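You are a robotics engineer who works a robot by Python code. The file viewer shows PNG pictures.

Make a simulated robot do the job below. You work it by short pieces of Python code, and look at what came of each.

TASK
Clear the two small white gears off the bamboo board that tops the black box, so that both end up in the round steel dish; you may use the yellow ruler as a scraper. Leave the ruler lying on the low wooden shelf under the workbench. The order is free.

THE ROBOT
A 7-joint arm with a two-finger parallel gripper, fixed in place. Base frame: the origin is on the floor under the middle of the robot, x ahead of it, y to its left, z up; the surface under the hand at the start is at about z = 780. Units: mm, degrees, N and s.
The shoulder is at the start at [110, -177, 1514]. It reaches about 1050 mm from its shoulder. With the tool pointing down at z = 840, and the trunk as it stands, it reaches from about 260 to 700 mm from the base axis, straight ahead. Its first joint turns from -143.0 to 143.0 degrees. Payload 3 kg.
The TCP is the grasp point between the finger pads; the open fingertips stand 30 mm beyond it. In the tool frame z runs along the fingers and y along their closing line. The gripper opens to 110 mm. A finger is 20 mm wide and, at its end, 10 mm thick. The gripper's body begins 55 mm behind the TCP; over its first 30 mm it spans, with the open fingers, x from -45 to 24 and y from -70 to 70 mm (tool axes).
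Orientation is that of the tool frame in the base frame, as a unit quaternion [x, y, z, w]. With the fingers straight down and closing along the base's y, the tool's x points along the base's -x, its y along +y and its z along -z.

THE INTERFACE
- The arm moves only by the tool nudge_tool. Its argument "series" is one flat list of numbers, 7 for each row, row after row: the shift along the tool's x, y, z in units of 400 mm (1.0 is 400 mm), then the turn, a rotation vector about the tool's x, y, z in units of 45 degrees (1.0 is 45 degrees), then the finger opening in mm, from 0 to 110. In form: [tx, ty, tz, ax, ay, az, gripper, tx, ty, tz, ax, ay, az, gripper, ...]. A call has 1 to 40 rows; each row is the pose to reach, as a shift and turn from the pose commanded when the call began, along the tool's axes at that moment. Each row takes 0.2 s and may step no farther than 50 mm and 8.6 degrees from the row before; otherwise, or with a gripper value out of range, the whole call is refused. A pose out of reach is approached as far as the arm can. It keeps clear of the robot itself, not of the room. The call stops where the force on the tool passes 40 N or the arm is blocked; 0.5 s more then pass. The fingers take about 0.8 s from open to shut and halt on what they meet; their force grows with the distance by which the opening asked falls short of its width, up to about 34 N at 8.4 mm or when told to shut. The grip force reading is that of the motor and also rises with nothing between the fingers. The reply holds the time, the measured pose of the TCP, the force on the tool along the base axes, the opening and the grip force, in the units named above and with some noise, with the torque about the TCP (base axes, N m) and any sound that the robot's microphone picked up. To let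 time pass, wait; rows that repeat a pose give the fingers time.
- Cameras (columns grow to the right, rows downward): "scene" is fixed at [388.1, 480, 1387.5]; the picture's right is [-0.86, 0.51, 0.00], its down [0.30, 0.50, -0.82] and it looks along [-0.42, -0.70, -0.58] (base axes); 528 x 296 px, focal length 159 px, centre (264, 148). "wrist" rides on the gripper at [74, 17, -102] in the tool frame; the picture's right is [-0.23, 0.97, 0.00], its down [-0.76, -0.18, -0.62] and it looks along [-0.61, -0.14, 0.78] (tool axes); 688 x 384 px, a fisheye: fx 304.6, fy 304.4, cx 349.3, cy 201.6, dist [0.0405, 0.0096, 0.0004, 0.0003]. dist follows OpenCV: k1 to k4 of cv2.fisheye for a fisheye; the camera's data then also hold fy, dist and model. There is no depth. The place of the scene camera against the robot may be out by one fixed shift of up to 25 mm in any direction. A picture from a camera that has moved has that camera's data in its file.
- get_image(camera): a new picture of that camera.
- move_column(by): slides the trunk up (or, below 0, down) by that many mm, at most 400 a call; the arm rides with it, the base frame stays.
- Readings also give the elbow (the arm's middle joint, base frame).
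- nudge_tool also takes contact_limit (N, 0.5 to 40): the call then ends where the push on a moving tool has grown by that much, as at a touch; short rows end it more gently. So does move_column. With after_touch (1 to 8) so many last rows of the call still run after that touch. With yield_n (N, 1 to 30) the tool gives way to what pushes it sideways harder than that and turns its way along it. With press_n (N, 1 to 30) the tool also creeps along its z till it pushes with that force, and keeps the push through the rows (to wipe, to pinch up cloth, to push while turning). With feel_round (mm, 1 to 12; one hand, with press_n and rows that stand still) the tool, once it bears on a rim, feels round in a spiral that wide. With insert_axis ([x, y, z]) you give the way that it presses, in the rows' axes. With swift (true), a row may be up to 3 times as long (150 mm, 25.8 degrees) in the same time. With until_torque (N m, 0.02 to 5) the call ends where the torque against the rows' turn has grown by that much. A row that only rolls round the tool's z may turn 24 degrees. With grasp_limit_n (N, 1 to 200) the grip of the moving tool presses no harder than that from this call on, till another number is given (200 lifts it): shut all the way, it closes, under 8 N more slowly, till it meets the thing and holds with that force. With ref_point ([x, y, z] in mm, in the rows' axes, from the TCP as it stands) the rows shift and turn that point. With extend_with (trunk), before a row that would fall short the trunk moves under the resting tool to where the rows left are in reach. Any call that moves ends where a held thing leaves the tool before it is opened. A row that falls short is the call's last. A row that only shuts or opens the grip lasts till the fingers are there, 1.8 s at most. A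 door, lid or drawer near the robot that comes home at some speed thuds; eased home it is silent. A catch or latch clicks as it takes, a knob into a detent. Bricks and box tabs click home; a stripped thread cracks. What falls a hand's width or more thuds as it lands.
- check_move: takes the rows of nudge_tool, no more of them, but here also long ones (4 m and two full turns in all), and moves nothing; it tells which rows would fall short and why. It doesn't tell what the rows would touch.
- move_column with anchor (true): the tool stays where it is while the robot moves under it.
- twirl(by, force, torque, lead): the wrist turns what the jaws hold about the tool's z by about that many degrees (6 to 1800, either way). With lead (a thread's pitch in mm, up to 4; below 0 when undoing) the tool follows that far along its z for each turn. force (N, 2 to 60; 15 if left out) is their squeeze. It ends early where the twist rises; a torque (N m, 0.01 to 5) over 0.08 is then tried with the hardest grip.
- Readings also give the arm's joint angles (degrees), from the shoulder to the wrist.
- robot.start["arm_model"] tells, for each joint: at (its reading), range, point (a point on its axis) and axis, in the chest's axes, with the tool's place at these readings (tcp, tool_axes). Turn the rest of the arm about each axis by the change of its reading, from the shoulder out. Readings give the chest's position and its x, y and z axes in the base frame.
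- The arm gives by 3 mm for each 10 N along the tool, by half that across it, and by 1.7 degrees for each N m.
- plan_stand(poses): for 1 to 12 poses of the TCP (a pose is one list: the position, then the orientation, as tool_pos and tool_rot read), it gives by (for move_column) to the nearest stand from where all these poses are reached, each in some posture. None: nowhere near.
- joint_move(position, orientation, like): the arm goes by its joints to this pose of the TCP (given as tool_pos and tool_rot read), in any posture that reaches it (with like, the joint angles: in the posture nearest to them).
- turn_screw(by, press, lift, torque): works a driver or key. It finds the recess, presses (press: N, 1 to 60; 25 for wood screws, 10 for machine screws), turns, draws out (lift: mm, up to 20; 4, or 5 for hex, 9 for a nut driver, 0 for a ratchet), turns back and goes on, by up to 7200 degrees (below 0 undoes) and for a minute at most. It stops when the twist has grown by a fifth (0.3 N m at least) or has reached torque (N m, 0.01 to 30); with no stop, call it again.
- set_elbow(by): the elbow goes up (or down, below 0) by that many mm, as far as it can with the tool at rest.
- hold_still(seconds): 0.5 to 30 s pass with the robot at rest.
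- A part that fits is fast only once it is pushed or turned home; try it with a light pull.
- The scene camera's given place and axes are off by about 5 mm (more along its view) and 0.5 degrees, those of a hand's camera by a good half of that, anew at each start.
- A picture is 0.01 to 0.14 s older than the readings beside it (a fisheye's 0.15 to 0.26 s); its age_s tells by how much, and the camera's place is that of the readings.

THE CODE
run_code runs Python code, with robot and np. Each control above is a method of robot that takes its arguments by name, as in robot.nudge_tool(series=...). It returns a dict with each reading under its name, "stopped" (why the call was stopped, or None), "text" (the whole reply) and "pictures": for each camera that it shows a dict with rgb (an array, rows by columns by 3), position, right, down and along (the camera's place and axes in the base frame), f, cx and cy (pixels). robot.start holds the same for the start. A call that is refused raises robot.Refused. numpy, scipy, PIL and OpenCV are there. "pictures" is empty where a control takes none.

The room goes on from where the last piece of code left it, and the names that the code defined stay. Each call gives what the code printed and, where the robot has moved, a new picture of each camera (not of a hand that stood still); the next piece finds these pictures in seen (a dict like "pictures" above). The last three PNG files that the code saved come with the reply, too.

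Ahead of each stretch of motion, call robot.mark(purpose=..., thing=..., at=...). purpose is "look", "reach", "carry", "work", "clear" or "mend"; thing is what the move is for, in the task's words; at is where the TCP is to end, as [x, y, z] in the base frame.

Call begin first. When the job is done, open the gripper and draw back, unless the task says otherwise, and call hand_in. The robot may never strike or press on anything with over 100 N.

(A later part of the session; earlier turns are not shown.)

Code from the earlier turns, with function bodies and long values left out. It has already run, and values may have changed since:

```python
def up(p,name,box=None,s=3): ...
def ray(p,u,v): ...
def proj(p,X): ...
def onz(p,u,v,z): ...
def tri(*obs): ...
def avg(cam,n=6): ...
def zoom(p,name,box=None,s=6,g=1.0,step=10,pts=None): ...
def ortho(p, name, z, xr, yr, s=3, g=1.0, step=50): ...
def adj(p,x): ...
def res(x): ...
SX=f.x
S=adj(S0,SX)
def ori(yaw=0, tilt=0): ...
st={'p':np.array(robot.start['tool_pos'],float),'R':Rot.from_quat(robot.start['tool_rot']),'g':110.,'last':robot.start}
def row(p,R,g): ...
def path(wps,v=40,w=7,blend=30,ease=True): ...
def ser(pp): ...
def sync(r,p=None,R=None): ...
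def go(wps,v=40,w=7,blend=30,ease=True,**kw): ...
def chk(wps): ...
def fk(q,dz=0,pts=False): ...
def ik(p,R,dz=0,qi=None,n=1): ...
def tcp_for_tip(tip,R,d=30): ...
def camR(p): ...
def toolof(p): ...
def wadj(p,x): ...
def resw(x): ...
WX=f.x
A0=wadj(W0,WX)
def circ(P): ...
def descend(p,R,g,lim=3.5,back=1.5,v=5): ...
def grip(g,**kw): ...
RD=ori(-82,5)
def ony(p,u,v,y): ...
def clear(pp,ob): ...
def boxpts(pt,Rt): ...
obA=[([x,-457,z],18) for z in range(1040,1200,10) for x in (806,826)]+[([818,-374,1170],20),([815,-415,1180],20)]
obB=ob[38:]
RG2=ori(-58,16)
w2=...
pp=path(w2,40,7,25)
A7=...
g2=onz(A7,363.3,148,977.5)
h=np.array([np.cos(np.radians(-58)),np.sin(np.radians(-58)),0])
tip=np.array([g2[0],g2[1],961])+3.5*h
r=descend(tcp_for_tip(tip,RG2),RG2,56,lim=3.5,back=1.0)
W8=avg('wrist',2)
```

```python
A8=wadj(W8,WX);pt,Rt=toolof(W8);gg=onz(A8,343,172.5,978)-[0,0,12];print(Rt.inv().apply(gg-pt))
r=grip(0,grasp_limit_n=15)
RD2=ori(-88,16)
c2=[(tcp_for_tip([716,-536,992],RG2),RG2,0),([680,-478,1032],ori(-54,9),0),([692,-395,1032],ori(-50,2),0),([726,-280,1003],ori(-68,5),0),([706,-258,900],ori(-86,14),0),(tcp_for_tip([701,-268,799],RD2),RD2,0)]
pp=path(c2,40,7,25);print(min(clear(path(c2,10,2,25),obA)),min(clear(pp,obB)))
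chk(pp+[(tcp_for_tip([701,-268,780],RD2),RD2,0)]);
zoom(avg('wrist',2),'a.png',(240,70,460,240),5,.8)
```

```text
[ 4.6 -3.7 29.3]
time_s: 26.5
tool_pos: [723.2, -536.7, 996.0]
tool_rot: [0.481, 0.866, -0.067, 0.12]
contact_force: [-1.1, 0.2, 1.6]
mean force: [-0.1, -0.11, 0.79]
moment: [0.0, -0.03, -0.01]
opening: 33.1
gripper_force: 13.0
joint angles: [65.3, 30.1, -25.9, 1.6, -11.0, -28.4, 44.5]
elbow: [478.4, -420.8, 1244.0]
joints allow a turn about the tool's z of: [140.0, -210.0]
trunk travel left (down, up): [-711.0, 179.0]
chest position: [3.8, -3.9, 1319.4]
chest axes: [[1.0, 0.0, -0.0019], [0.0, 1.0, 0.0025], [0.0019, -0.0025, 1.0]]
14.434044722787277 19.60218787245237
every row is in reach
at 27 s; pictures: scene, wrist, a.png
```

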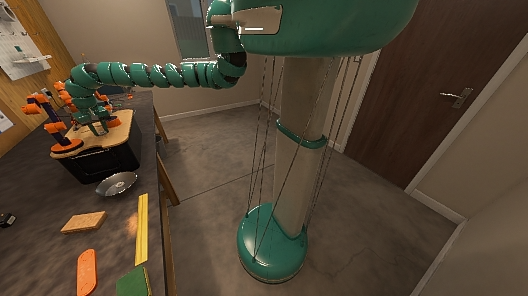

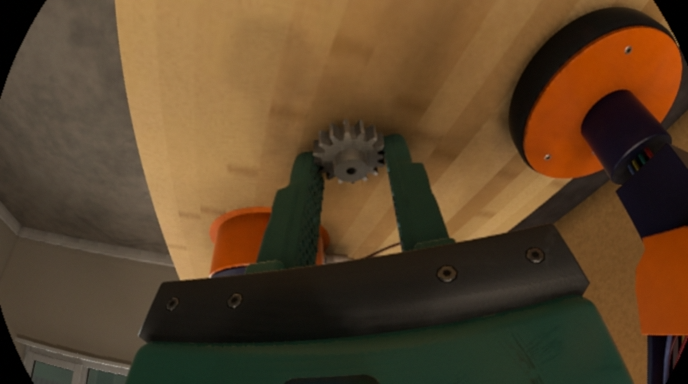

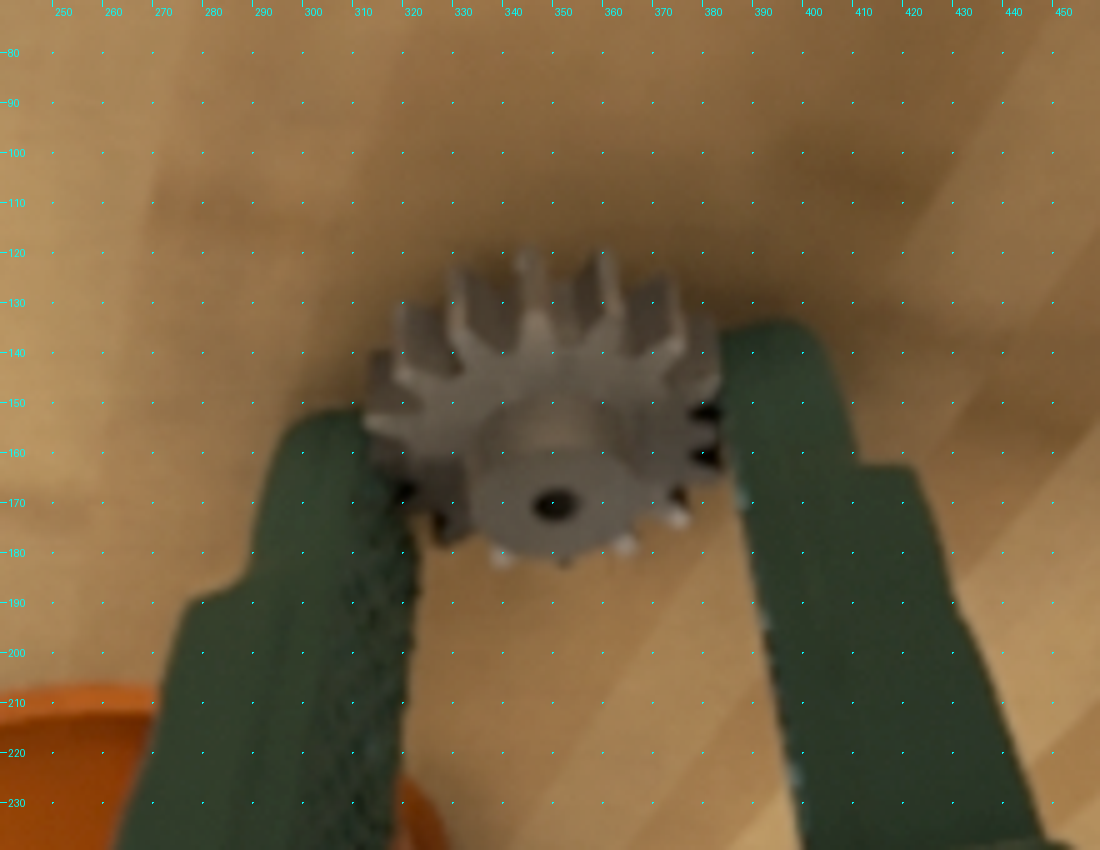

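```python
c2[-1]=(tcp_for_tip([701,-272,799],RD2),RD2,0)
robot.mark(purpose='carry',thing='second small white gear',at=list(tcp_for_tip([701,-272,787],RD2)))
r=go(c2,40,7,25)
W9=avg('wrist',2);A9=wadj(W9,WX);zoom(A9,'a.png',(160,0,540,260),4,.8,20)
```

```text
time_s: 31.2
tool_pos: [701.2, -265.9, 829.1]
tool_rot: [0.692, 0.709, -0.089, 0.098]
contact_force: [-0.6, -2.1, -0.6]
moment: [0.03, -0.06, 0.01]
opening: 33.1
gripper_force: 13.1
joint angles: [42.5, 15.2, -29.2, 10.0, -52.7, -32.9, 85.2]
elbow: [477.1, -186.3, 1072.2]
joints allow a turn about the tool's z of: [90.0, -280.0]
trunk travel left (down, up): [-711.0, 179.0]
chest position: [1.7, -1.9, 1319.9]
chest axes: [[1.0, -0.0004, -0.0015], [0.0004, 1.0, 0.0017], [0.0015, -0.0017, 1.0]]
at 31 s; pictures: scene, wrist, a.png
```

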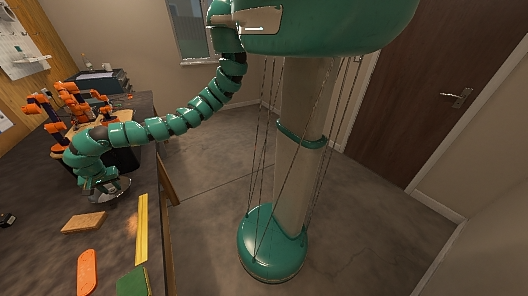

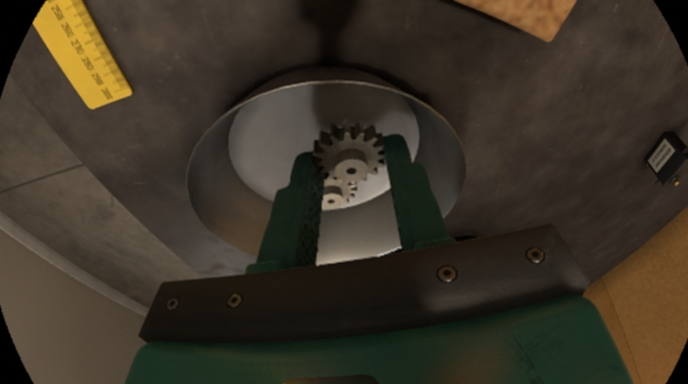

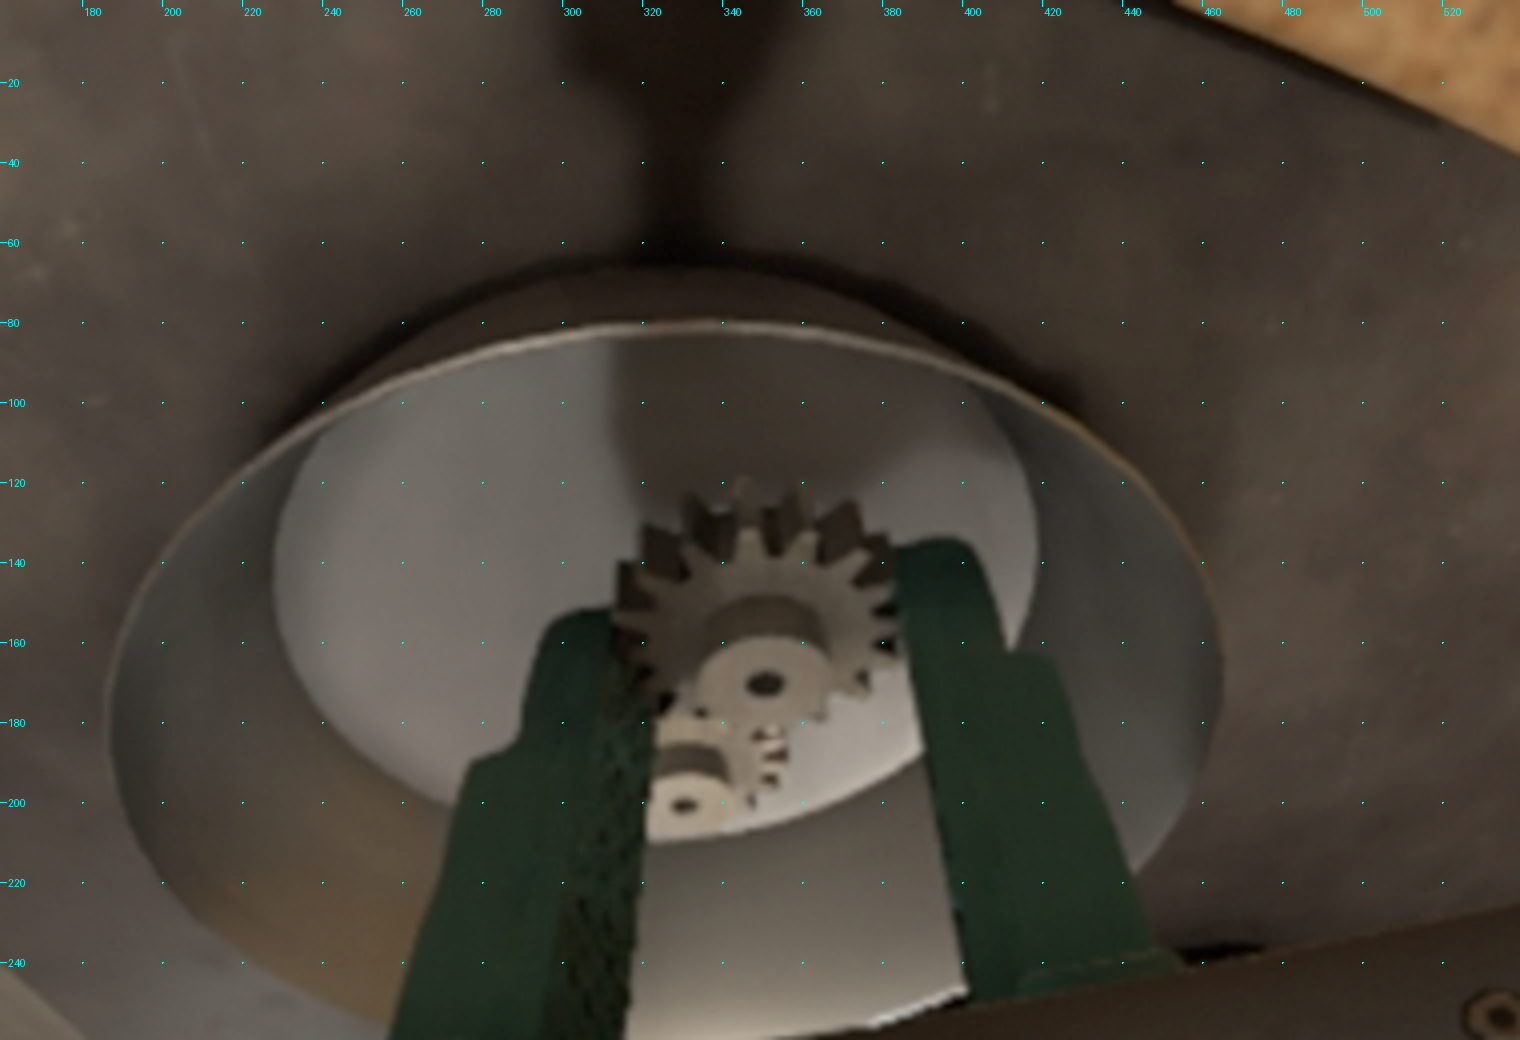

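```python
ga=onz(A9,330.3,200.7,798);c=circ([onz(A9,*uv,782) for uv in [(227.5,142),(419,135),(340,208),(260,194),(405,100)]]);print(ga,c)
tip=[c[0]+1,max(-272,ga[1]+35),780];print(tip)
r=descend(tcp_for_tip(tip,RD2),RD2,0,lim=3.5,back=0.7)
tp=st['p']+st['R'].apply([0,0,30]);print('tip',tp);st['R']=RD2
if tp[2]<790:
    robot.mark(purpose='clear',thing='second small white gear',at=list(st['p']))
    grip(50)
print('ruler end',onz(A9,90,109,783),onz(A9,132,94,783), [onz(A0,*uv,783) for uv in [(153,96.5),(161,112.5),(312,40.5),(317.5,61)]])
zoom(A9,'a.png',(20,0,160,130),9,.8)
zoom(S,'b.png',(140,150,210,296),10,.5)
```

```text
[ 682.8 -306.9  798. ] [ 685.2 -283.3   55.5]
[np.float64(686.1625888639885), np.float64(-271.891190263123), 780]
time_s: 32.8
tool_pos: [698.3, -266.3, 825.8]
tool_rot: [0.689, 0.712, -0.096, 0.101]
contact_force: [0.1, 0.8, 0.8]
moment: [0.0, 0.02, 0.01]
opening: 33.0
gripper_force: 12.8
joint angles: [41.8, 15.1, -29.0, 10.0, -53.6, -32.8, 85.0]
elbow: [475.3, -180.3, 1069.5]
joints allow a turn about the tool's z of: [90.0, -280.0]
a touch in row 3; it went on from row 6
trunk travel left (down, up): [-712.0, 178.0]
chest position: [3.4, -2.9, 1320.0]
chest axes: [[1.0, 0.0, -0.002], [0.0, 1.0, 0.0016], [0.002, -0.0016, 1.0]]
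tip [ 698.6 -274.6  797. ]
ruler end [ 570.9 -208.4  783. ] [ 602.7 -211.1  783. ] [array([ 594.8, -192.1,  783. ]), array([ 628.9, -192.1,  783. ]), array([593.5, 117.2, 783. ]), array([627.6, 116.9, 783. ])]
at 33 s; pictures: scene, wrist, a.png, b.png
```

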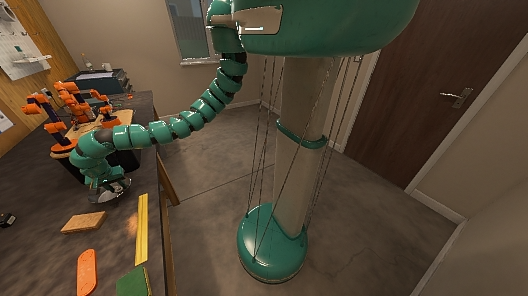

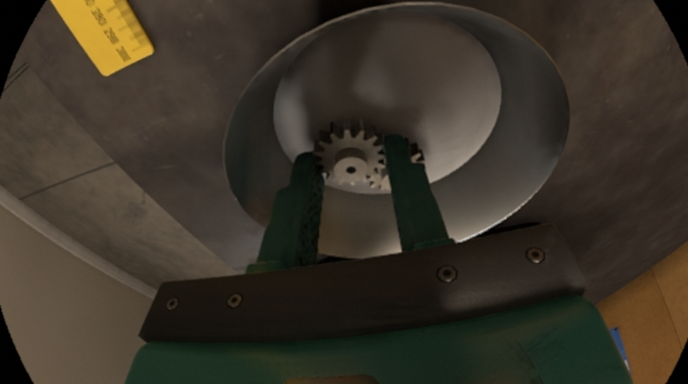

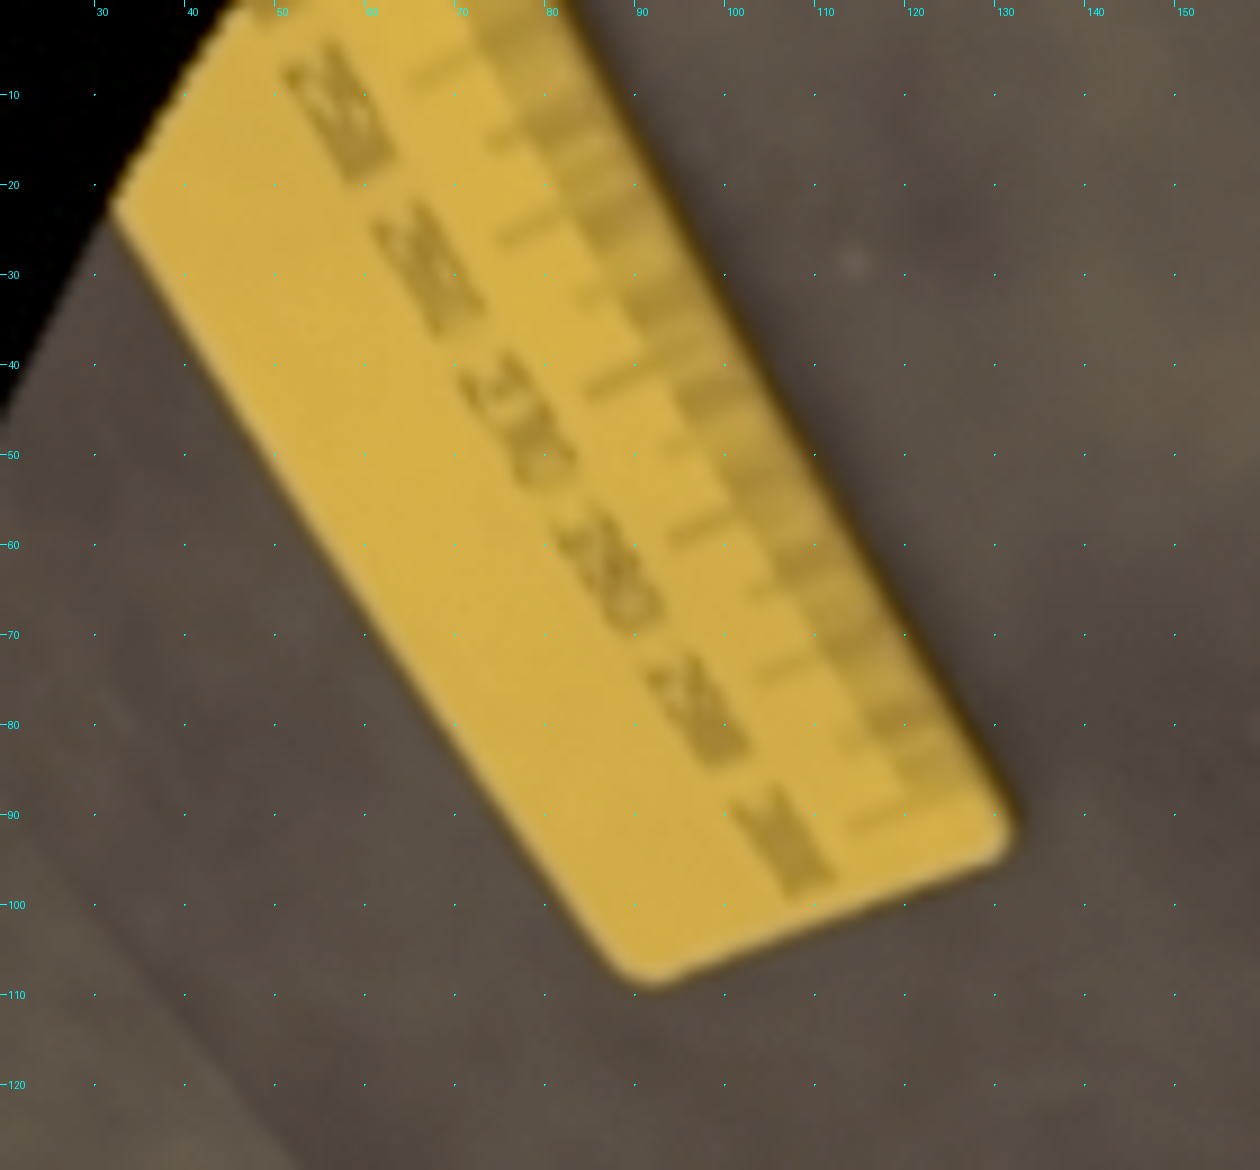

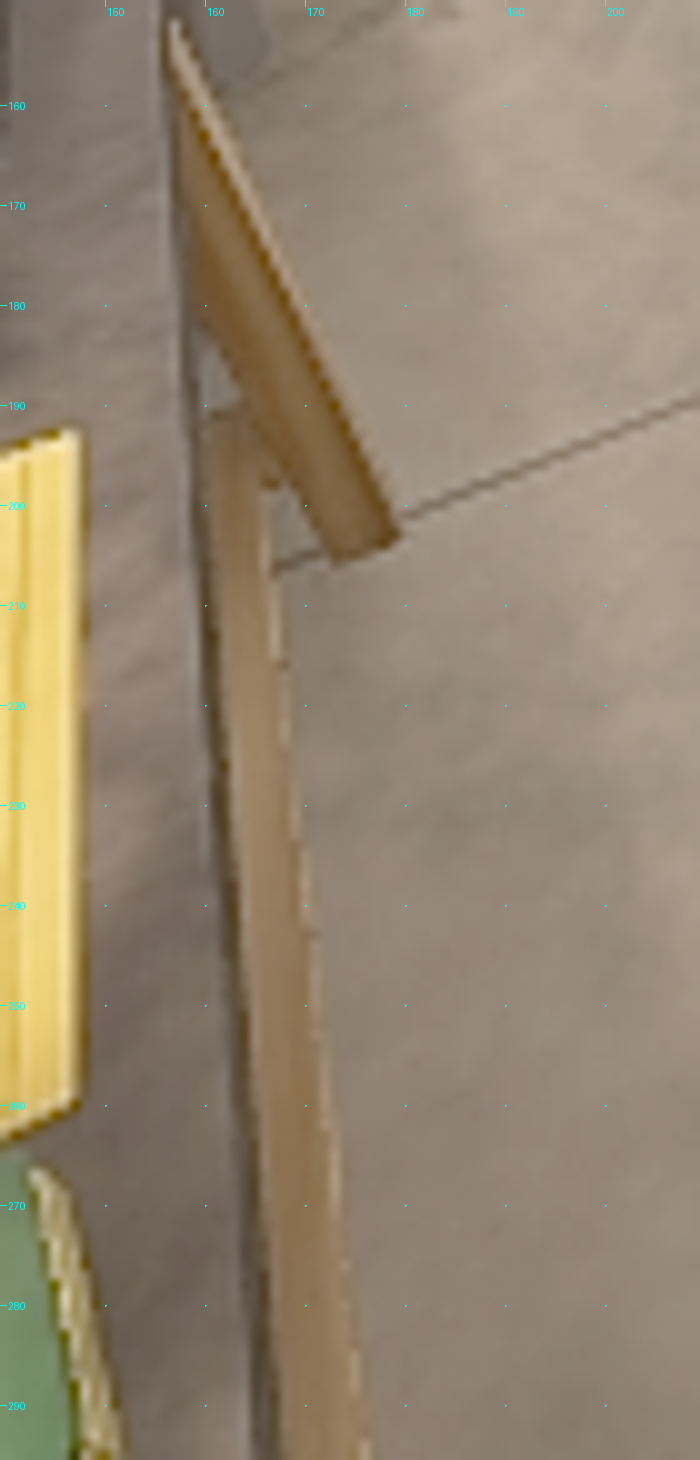

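```python
r=robot.get_image(camera='wrist');print(r['text'])
W10=avg('wrist',3);A10=wadj(W10,WX);S10=adj(avg('scene'),SX)
for w in (W9,seen['wrist'],W10):print(toolof(w)[0],np.round(toolof(w)[1].as_quat(),3).tolist())
th=np.linspace(0,2*np.pi,40)
dishpts=np.r_[np.c_[701+58.5*np.cos(th),-289+58.5*np.sin(th),782+0*th],np.c_[701+75*np.cos(th),-289+75*np.sin(th),821+0*th],[[595,-192,783],[629,-192,783],[702,-308,798]],[[550,y,780] for y in range(-800,0,40)]]
zoom(A10,'a.png',None,2.2,.7,20,pts=dishpts);zoom(A9,'b.png',None,2.2,.7,20,pts=dishpts)
pt,Rt=toolof(W10)
zoom(S10,'c.png',(50,120,170,230),10,.7,pts=[pt+Rt.apply(a) for a in [(0,-20,30),(0,20,30),(24,70,-55),(24,-70,-55),(-45,-70,-55),(74,17,-102)]]+list(dishpts[40:80]))
```

```text
taken
[ 701.2 -265.7  828.7] [0.691, 0.71, -0.09, 0.098]
[ 699.2 -265.3  824.5] [0.688, 0.712, -0.097, 0.1]
[ 699.2 -265.3  824.5] [0.688, 0.712, -0.097, 0.1]
at 33 s; pictures: a.png, b.png, c.png
```

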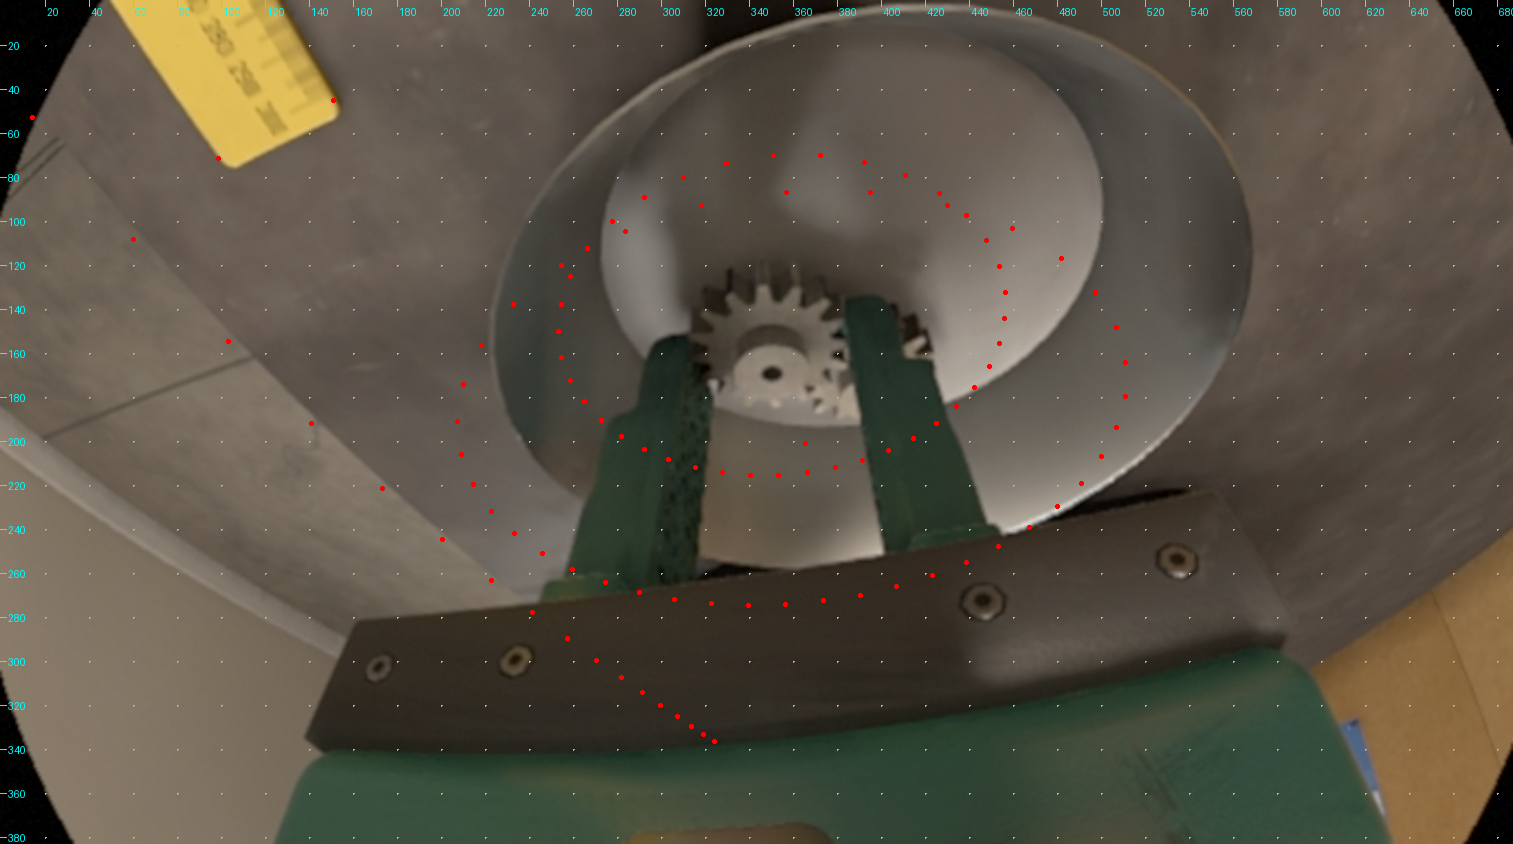

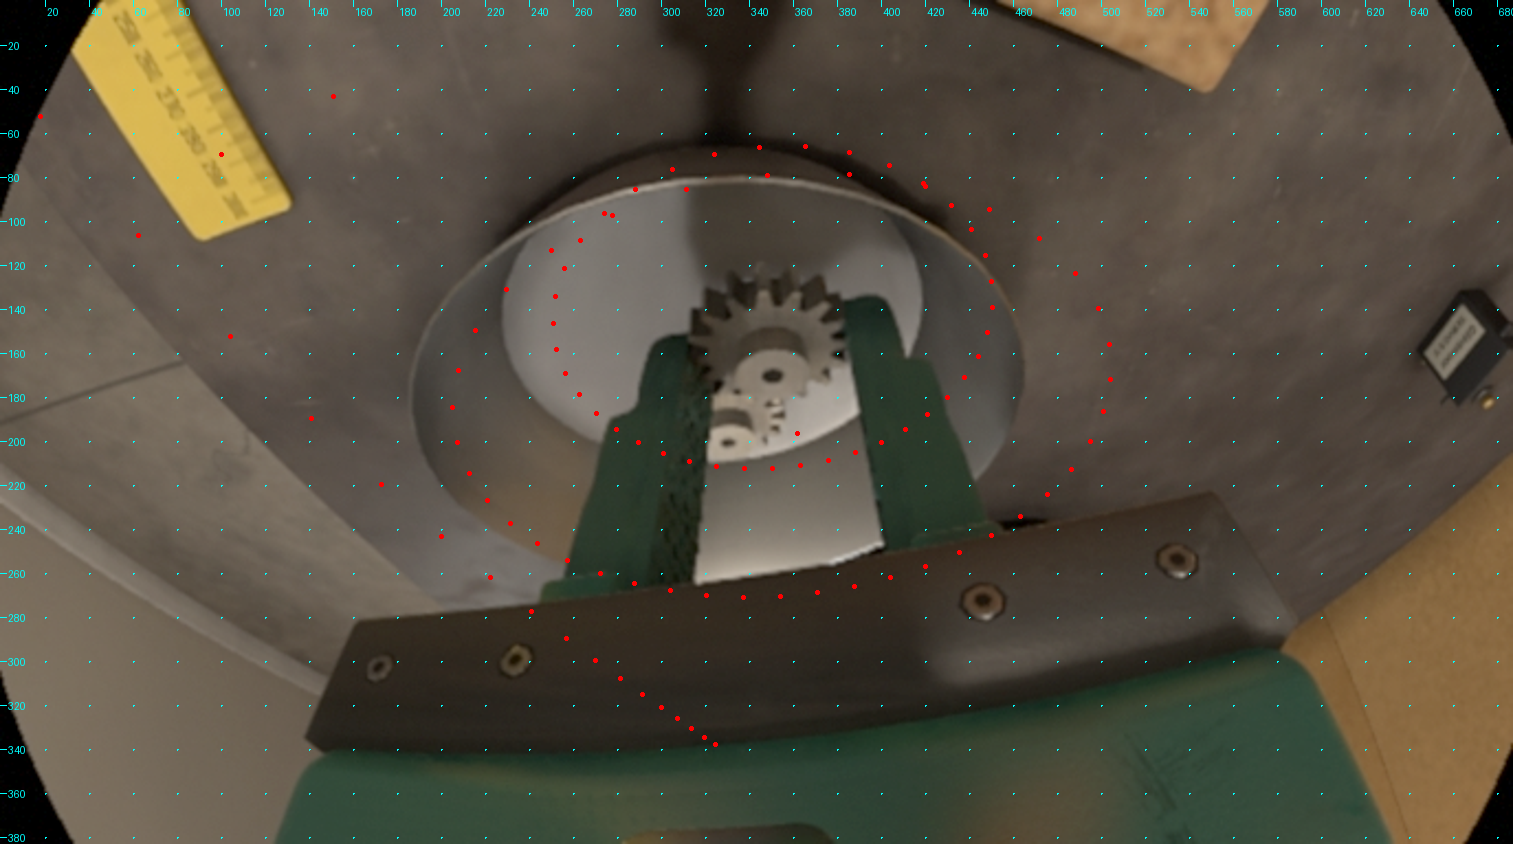

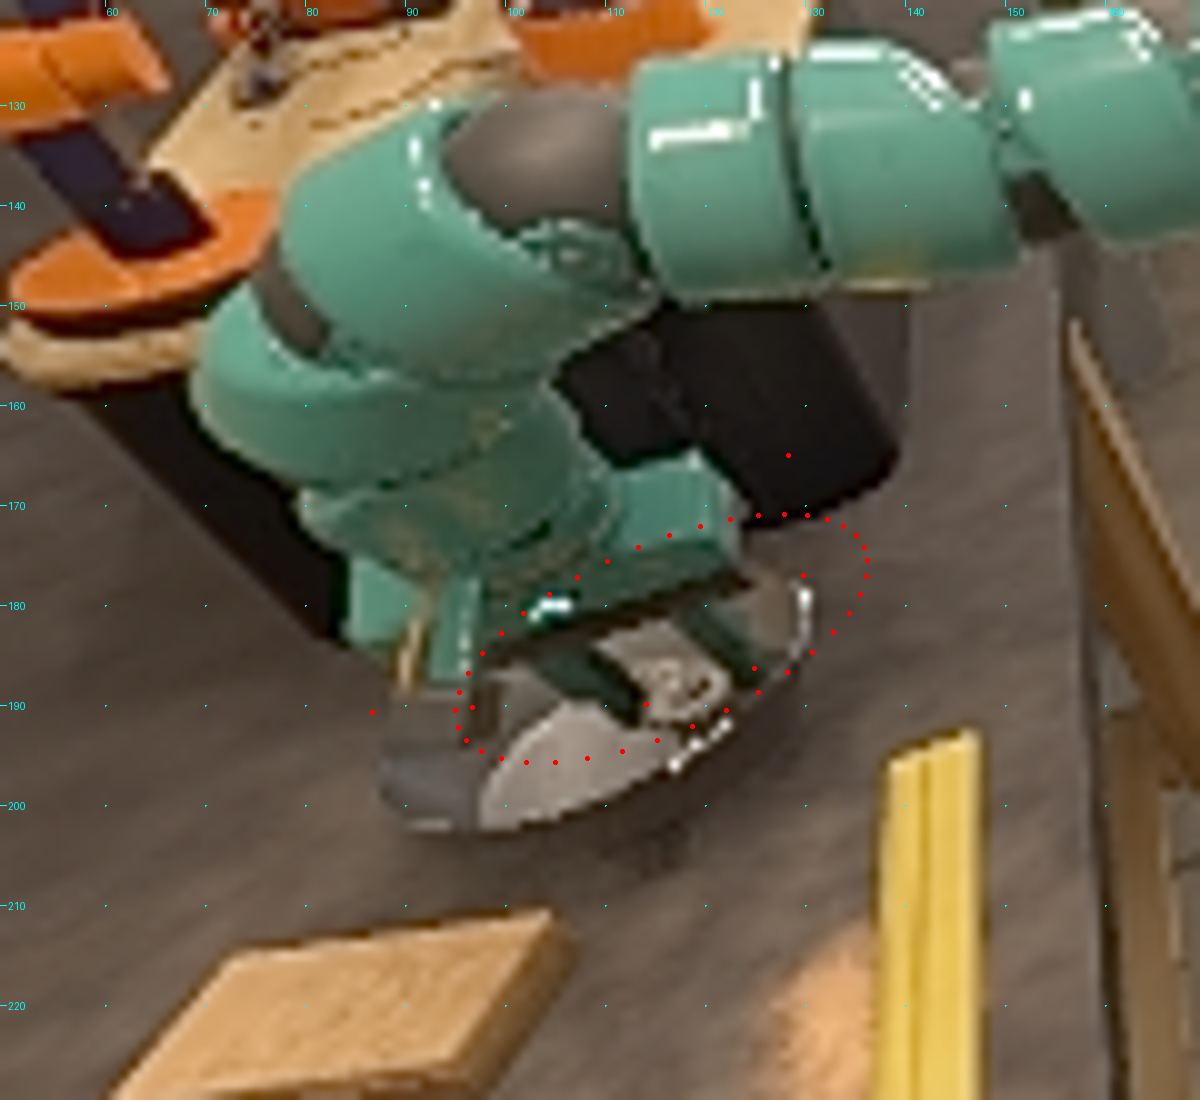

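```python
rim=[(222.5,150),(240,100),(290,47),(420,2),(520,30),(569,115),(540,190),(480,233),(250,212)]
flo=[(272.5,115),(501,92),(365,193),(290,60),(470,155),(470,30)]
print('wrist rim',circ([onz(A10,*uv,821) for uv in rim]),'floor',circ([onz(A10,*uv,782) for uv in flo]))
print('ruler',onz(A10,104,77,783),onz(A10,155,52,783))
print('scene now',circ([onz(S10,*uv,821) for uv in [(87.3,197),(97,202.5),(117,196),(122,192),(130,180)]]),'start',circ([onz(S,*uv,821) for uv in [(95,190),(105,196),(119,192),(136,175.5),(113.5,174),(126,171)]]))
print('gear1 edge',onz(A10,424,157,790),onz(A10,372,186,790),'held',onz(A10,351,169.5,808))
zoom(A10,'a.png',(270,90,470,230),7,.7)
for k in ('position','age_s'):print(W9[k],W10[k])
```

```text
wrist rim [ 723.7 -266.4   75.8] floor [ 722.4 -264.9   59.6]
ruler [ 595.7 -195.7  783. ] [ 628.9 -195.6  783. ]
scene now [ 722.8 -262.1   73.6] start [ 702.1 -289.2   75.3]
gear1 edge [ 738.3 -286.7  790. ] [ 707. -305.  790.] held [ 699.7 -266.9  808. ]
[ 713.9 -167.4  908.6] [ 711.9 -166.   903.2]
0.227 0.218
at 33 s; pictures: a.png
```

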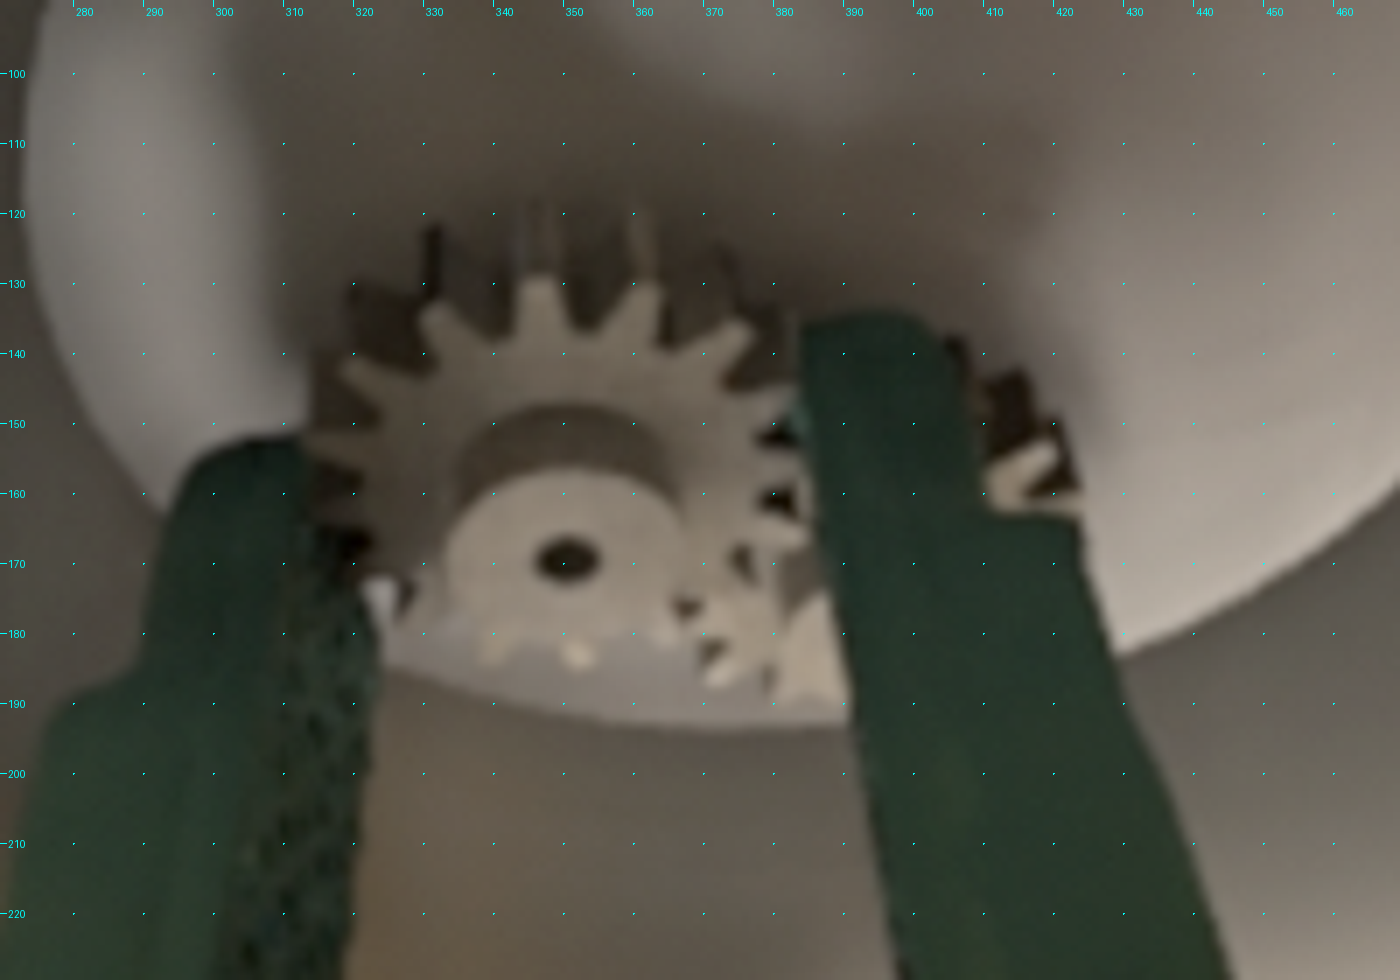

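```python
robot.mark(purpose='mend',thing='second small white gear',at=list(tcp_for_tip([722,-252,787],RD2)))
r=go([(tcp_for_tip([706,-260,801],RD2),RD2,0),(tcp_for_tip([722,-252,797],RD2),RD2,0)],12,5,5)
W11=avg('wrist',2);A11=wadj(W11,WX);dp=dishpts.copy();dp[:80]+=[21.5,24,0];zoom(A11,'a.png',None,2.2,.7,20,pts=dp)
```

```text
time_s: 34.0
tool_pos: [722.3, -243.2, 824.5]
tool_rot: [0.689, 0.711, -0.097, 0.101]
contact_force: [-0.1, 0.7, -0.1]
moment: [0.0, 0.0, 0.03]
opening: 33.0
gripper_force: 12.6
joint angles: [36.2, 18.2, -25.5, 7.6, -43.1, -32.1, 92.6]
elbow: [501.2, -183.6, 1086.4]
joints allow a turn about the tool's z of: [80.0, -280.0]
trunk travel left (down, up): [-712.0, 178.0]
chest position: [3.8, -2.9, 1320.0]
chest axes: [[1.0, -0.0002, -0.0022], [0.0002, 1.0, 0.0016], [0.0022, -0.0016, 1.0]]
at 34 s; pictures: scene, wrist, a.png
```

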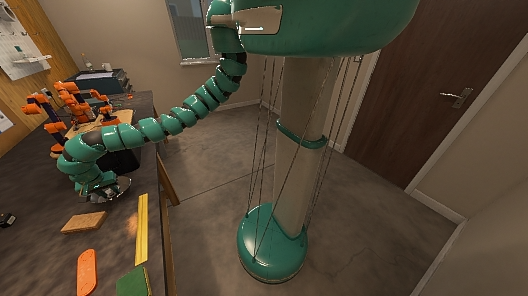

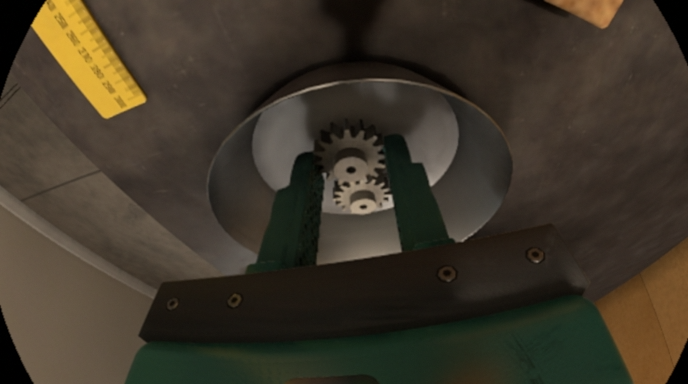

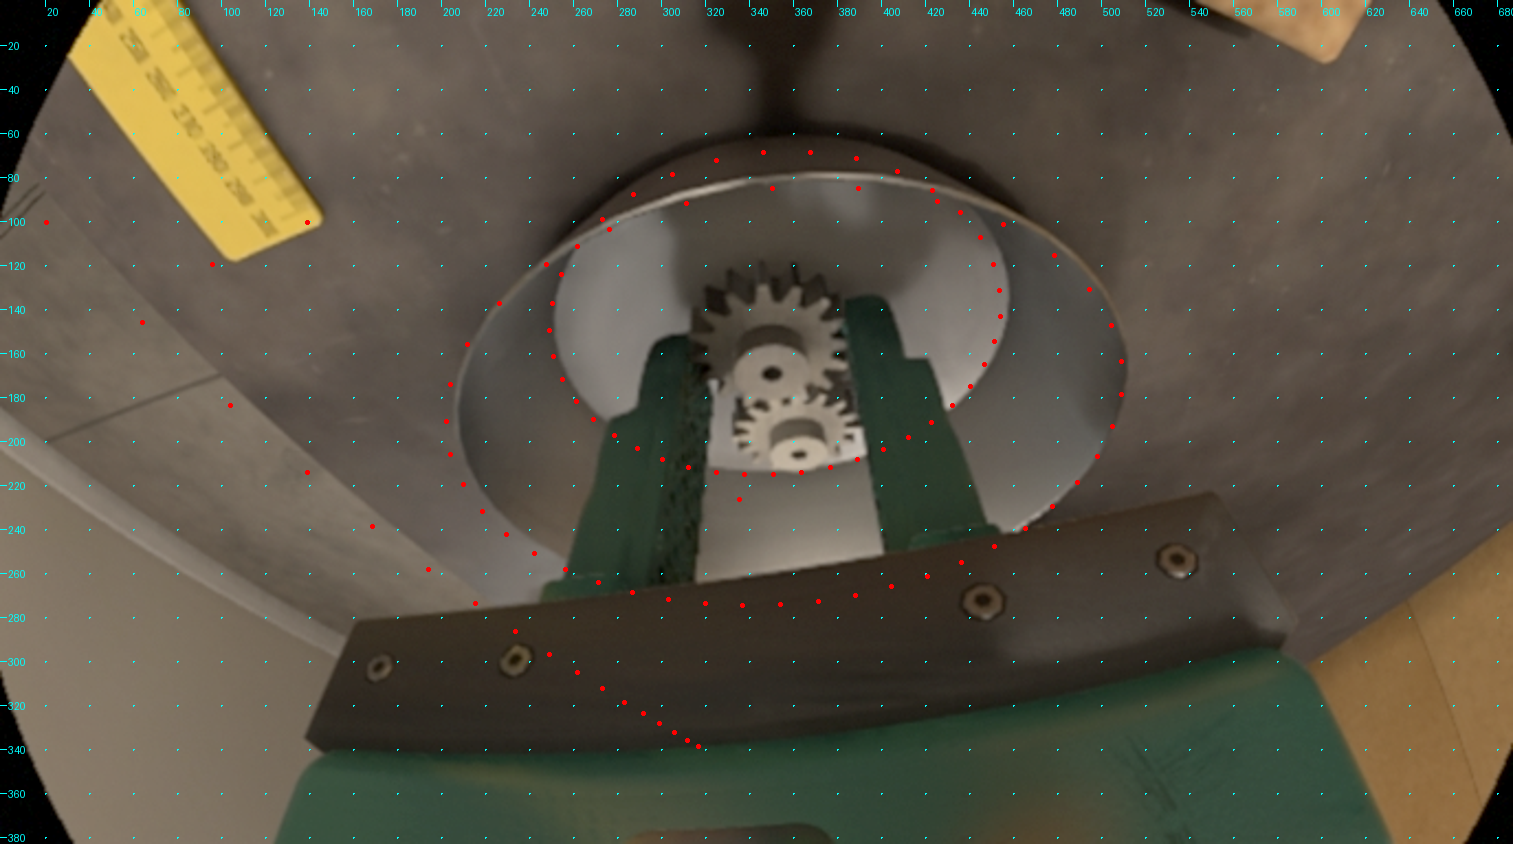

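```python
robot.mark(purpose='carry',thing='second small white gear',at=list(tcp_for_tip([723,-251,787],RD2)))
r=descend(tcp_for_tip([723,-251,779],RD2),RD2,0,lim=3.5,back=0.7)
tp=st['p']+st['R'].apply([0,0,30]);print('tip',tp);st['R']=RD2
if tp[2]<790:
    robot.mark(purpose='clear',thing='second small white gear',at=list(st['p']))
    grip(52)
L=[onz(S,*uv,0) for uv in [(179.5,203),(173,206)]];print(L)
print([ony(S,*uv,L[0][1]) for uv in [(166,198),(168,198),(163.5,190),(160,191.5),(157,152)]])
for z in (100,140,180,220):print(z,[onz(S,*uv,z) for uv in [(166,199),(176.5,295),(160,191.5)]])
print('base',[onz(S,*uv,60) for uv in [(237,238),(272,282),(308,240)]])
print('wall',[onz(S,*uv,0) for uv in [(410,295),(457,224)]], onz(A0,567,10,780))
print('cables',[ (onz(S,*uv,150)) for uv in [(254,260),(247,215)]])
```

```text
time_s: 36.3
tool_pos: [721.7, -242.8, 815.9]
tool_rot: [0.69, 0.711, -0.097, 0.1]
contact_force: [0.5, -0.6, -0.1]
moment: [0.03, -0.02, -0.03]
opening: 33.1
gripper_force: 13.1
joint angles: [35.0, 18.3, -24.5, 7.3, -41.8, -31.6, 93.2]
elbow: [505.2, -187.5, 1077.5]
joints allow a turn about the tool's z of: [80.0, -280.0]
a touch in row 4; it went on from row 5
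trunk travel left (down, up): [-712.0, 178.0]
chest position: [3.5, -2.8, 1320.0]
chest axes: [[1.0, 0.0, -0.0021], [0.0, 1.0, 0.0015], [0.0021, -0.0015, 1.0]]
tip [ 721.9 -251.1  787.1]
time_s: 37.1
tool_pos: [721.7, -242.4, 815.9]
tool_rot: [0.69, 0.711, -0.097, 0.099]
contact_force: [-0.9, 0.1, 0.3]
mean force: [0.09, 0.09, 0.33]
moment: [0.0, 0.01, -0.03]
opening: 51.7
gripper_force: 0.1
joint angles: [34.9, 18.4, -24.4, 7.3, -41.6, -31.6, 93.3]
elbow: [505.2, -187.5, 1077.5]
joints allow a turn about the tool's z of: [80.0, -280.0]
trunk travel left (down, up): [-712.0, 178.0]
chest position: [3.5, -2.8, 1320.0]
chest axes: [[1.0, 0.0, -0.0021], [0.0, 1.0, 0.0015], [0.0021, -0.0015, 1.0]]
[array([ 597.9, -775.2,    0. ]), array([ 657.5, -770.4,    0. ])]
[array([ 677.4, -775.2,  132.6]), array([ 663.5, -775.2,  123.3]), array([ 664.7, -775.2,  237.9]), array([ 693.3, -775.2,  235. ]), array([ 583.8, -775.2,  633.8])]
100 [array([ 686.1, -795.5,  100. ]), array([687.1,  -2.6, 100. ]), array([ 730.1, -923.7,  100. ])]
140 [array([ 676.5, -755.6,  140. ]), array([677.6,  12.7, 140. ]), array([ 719.2, -879.7,  140. ])]
180 [array([ 667. , -715.6,  180. ]), array([668. ,  27.9, 180. ]), array([ 708.3, -835.7,  180. ])]
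220 [array([ 657.5, -675.6,  220. ]), array([658.4,  43.1, 220. ]), array([ 697.4, -791.7,  220. ])]
base [array([ 240.6, -143.2,   60. ]), array([151.4, 230.5,  60. ]), array([-237.9,  155.6,   60. ])]
wall [array([-603.1,  736.6,    0. ]), array([-1534.3,   725.9,     0. ])] [598.1 548.6 780. ]
cables [array([207.4,  88.8, 150. ]), array([ 105.6, -229.8,  150. ])]
at 37 s; pictures: scene, wrist
```

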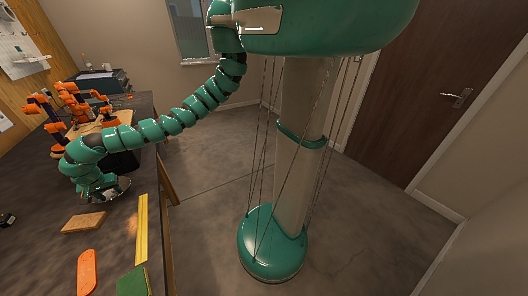

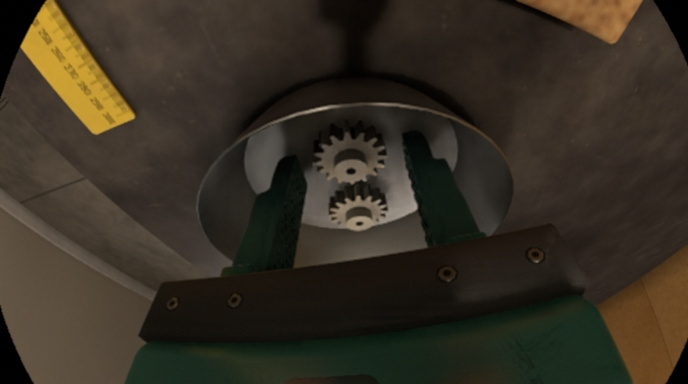

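```python
RR=ori(-90,0)
w3=[(st['p']+[0,6,65],RD2,52),([700,-170,895],ori(-90,8),56),([625,-50,880],RR,60),([612,-39,845],RR,60)]
pp=path(w3,30,6,20);r=chk(pp);print(r.keys())
def jpath(pp,q,dz):
    for p,R,g in pp:
        q,e=ik(p,R,dz,q);print(p,q,e)
    return q
q=jpath(pp,st['last']['joint angles'],-109)
def lin(a,b,n,R=RR):return [(np.array(a)*(1-t)+np.array(b)*t,R,60) for t in np.linspace(0,1,n+1)[1:]]
for e in ([445,120,840],[445,180,840],[445,240,840],[445,-560,840]):
    print(e);chk(pp+lin([612,-39,845],[612,-39,808],1)+lin([612,-39,808],[612,-39,845],1)+lin([612,-39,845],e,8)+lin(e,[730,-40,800],8)+lin([730,-40,800],[730,-40,760],1))
```

```text
every row is in reach
dict_keys(['stopped', 'text', 'every row is in reach', 'pictures'])
[ 721.7 -241.8  827. ] [ 42.3  17.1 -29.4   6.6 -48.3 -31.6  94.6] 0.0
[ 721.7 -239.7  849.2] [ 44.6  17.  -31.6   7.1 -50.6 -32.7  93.6] 0.0
[ 720.6 -234.1  874.1] [ 46.2  16.7 -33.9   7.8 -53.4 -34.   92.2] 0.0
[ 714.4 -214.4  885.6] [ 46.5  15.7 -35.5   9.1 -55.6 -35.1  90.4] 0.0
[ 706.  -188.4  891.1] [ 43.7  14.2 -36.   11.5 -58.6 -36.3  86.6] 0.0
[ 695.2 -163.3  893.5] [ 39.9  13.1 -36.   13.8 -61.  -37.3  82.9] 0.0
[ 681.  -139.5  891.2] [ 35.9  12.  -36.   15.8 -64.  -37.7  79.7] 0.0
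[ 666.3 -116.   888.3] [ 32.2  11.1 -36.   17.4 -66.1 -38.   77.5] 0.0
[651.6 -92.5 885.3] [ 28.7  10.4 -36.   18.7 -67.4 -38.3  76.1] 0.0
[636.8 -69.  882.4] [ 25.3   9.8 -36.   19.9 -68.2 -38.5  75.3] 0.0
[623.8 -50.2 872.6] [ 23.1   9.  -36.   20.5 -68.3 -38.1  75.3] 0.0
[615.7 -42.2 855. ] [ 22.3   8.2 -35.6  20.4 -67.8 -37.3  76.1] 0.0
[612. -39. 845.] [ 22.2   7.8 -35.4  20.3 -67.5 -36.7  76.6] 0.0
[445, 120, 840]
every row is in reach
[445, 180, 840]
every row is in reach
[445, 240, 840]
every row is in reach
[445, -560, 840]
every row is in reach
at 37 s; pictures: scene, wrist
```

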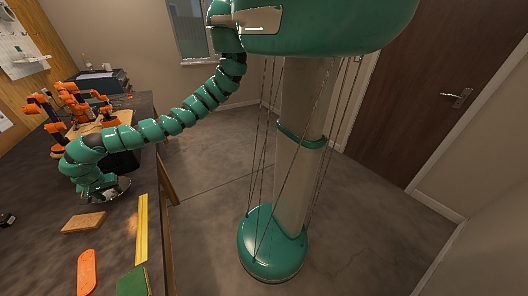

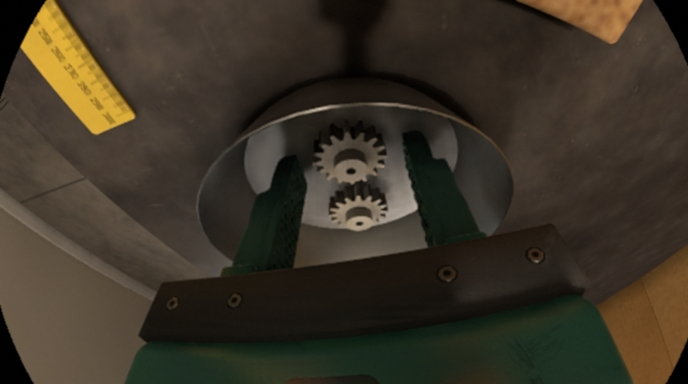

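```python
w3=[(st['p']+[0,4,64],RD2,52),([700,-165,885],ori(-90,7),56),([630,-58,858],RR,60),([612,-39,838],RR,60)]
r=chk(path(w3,30,6,20))
if 'every row' in r['text']:
    robot.mark(purpose='reach',thing='yellow ruler',at=[612,-39,811])
    go(w3,30,6,20)
    W12=avg('wrist',3);A12=wadj(W12,WX);zoom(A12,'a.png',None,2.2,.7,20,pts=dp)
    ortho(A12,'b.png',783,(540,700),(-220,80),5,.8,step=20)
```

```text
every row is in reach
time_s: 40.2
tool_pos: [610.7, -39.6, 835.7]
tool_rot: [0.707, 0.707, 0.003, -0.001]
contact_force: [-0.4, -0.5, 0.3]
moment: [-0.01, -0.02, -0.01]
opening: 59.9
gripper_force: 0.0
joint angles: [12.0, 9.1, -30.0, 20.5, -56.6, -37.6, 85.4]
elbow: [390.5, -25.8, 1049.6]
joints allow a turn about the tool's z of: [80.0, -250.0]
trunk travel left (down, up): [-712.0, 178.0]
chest position: [2.6, 0.1, 1320.8]
chest axes: [[1.0, -0.0004, -0.0017], [0.0004, 1.0, 0.0009], [0.0017, -0.0009, 1.0]]
at 40 s; pictures: scene, wrist, a.png, b.png
```

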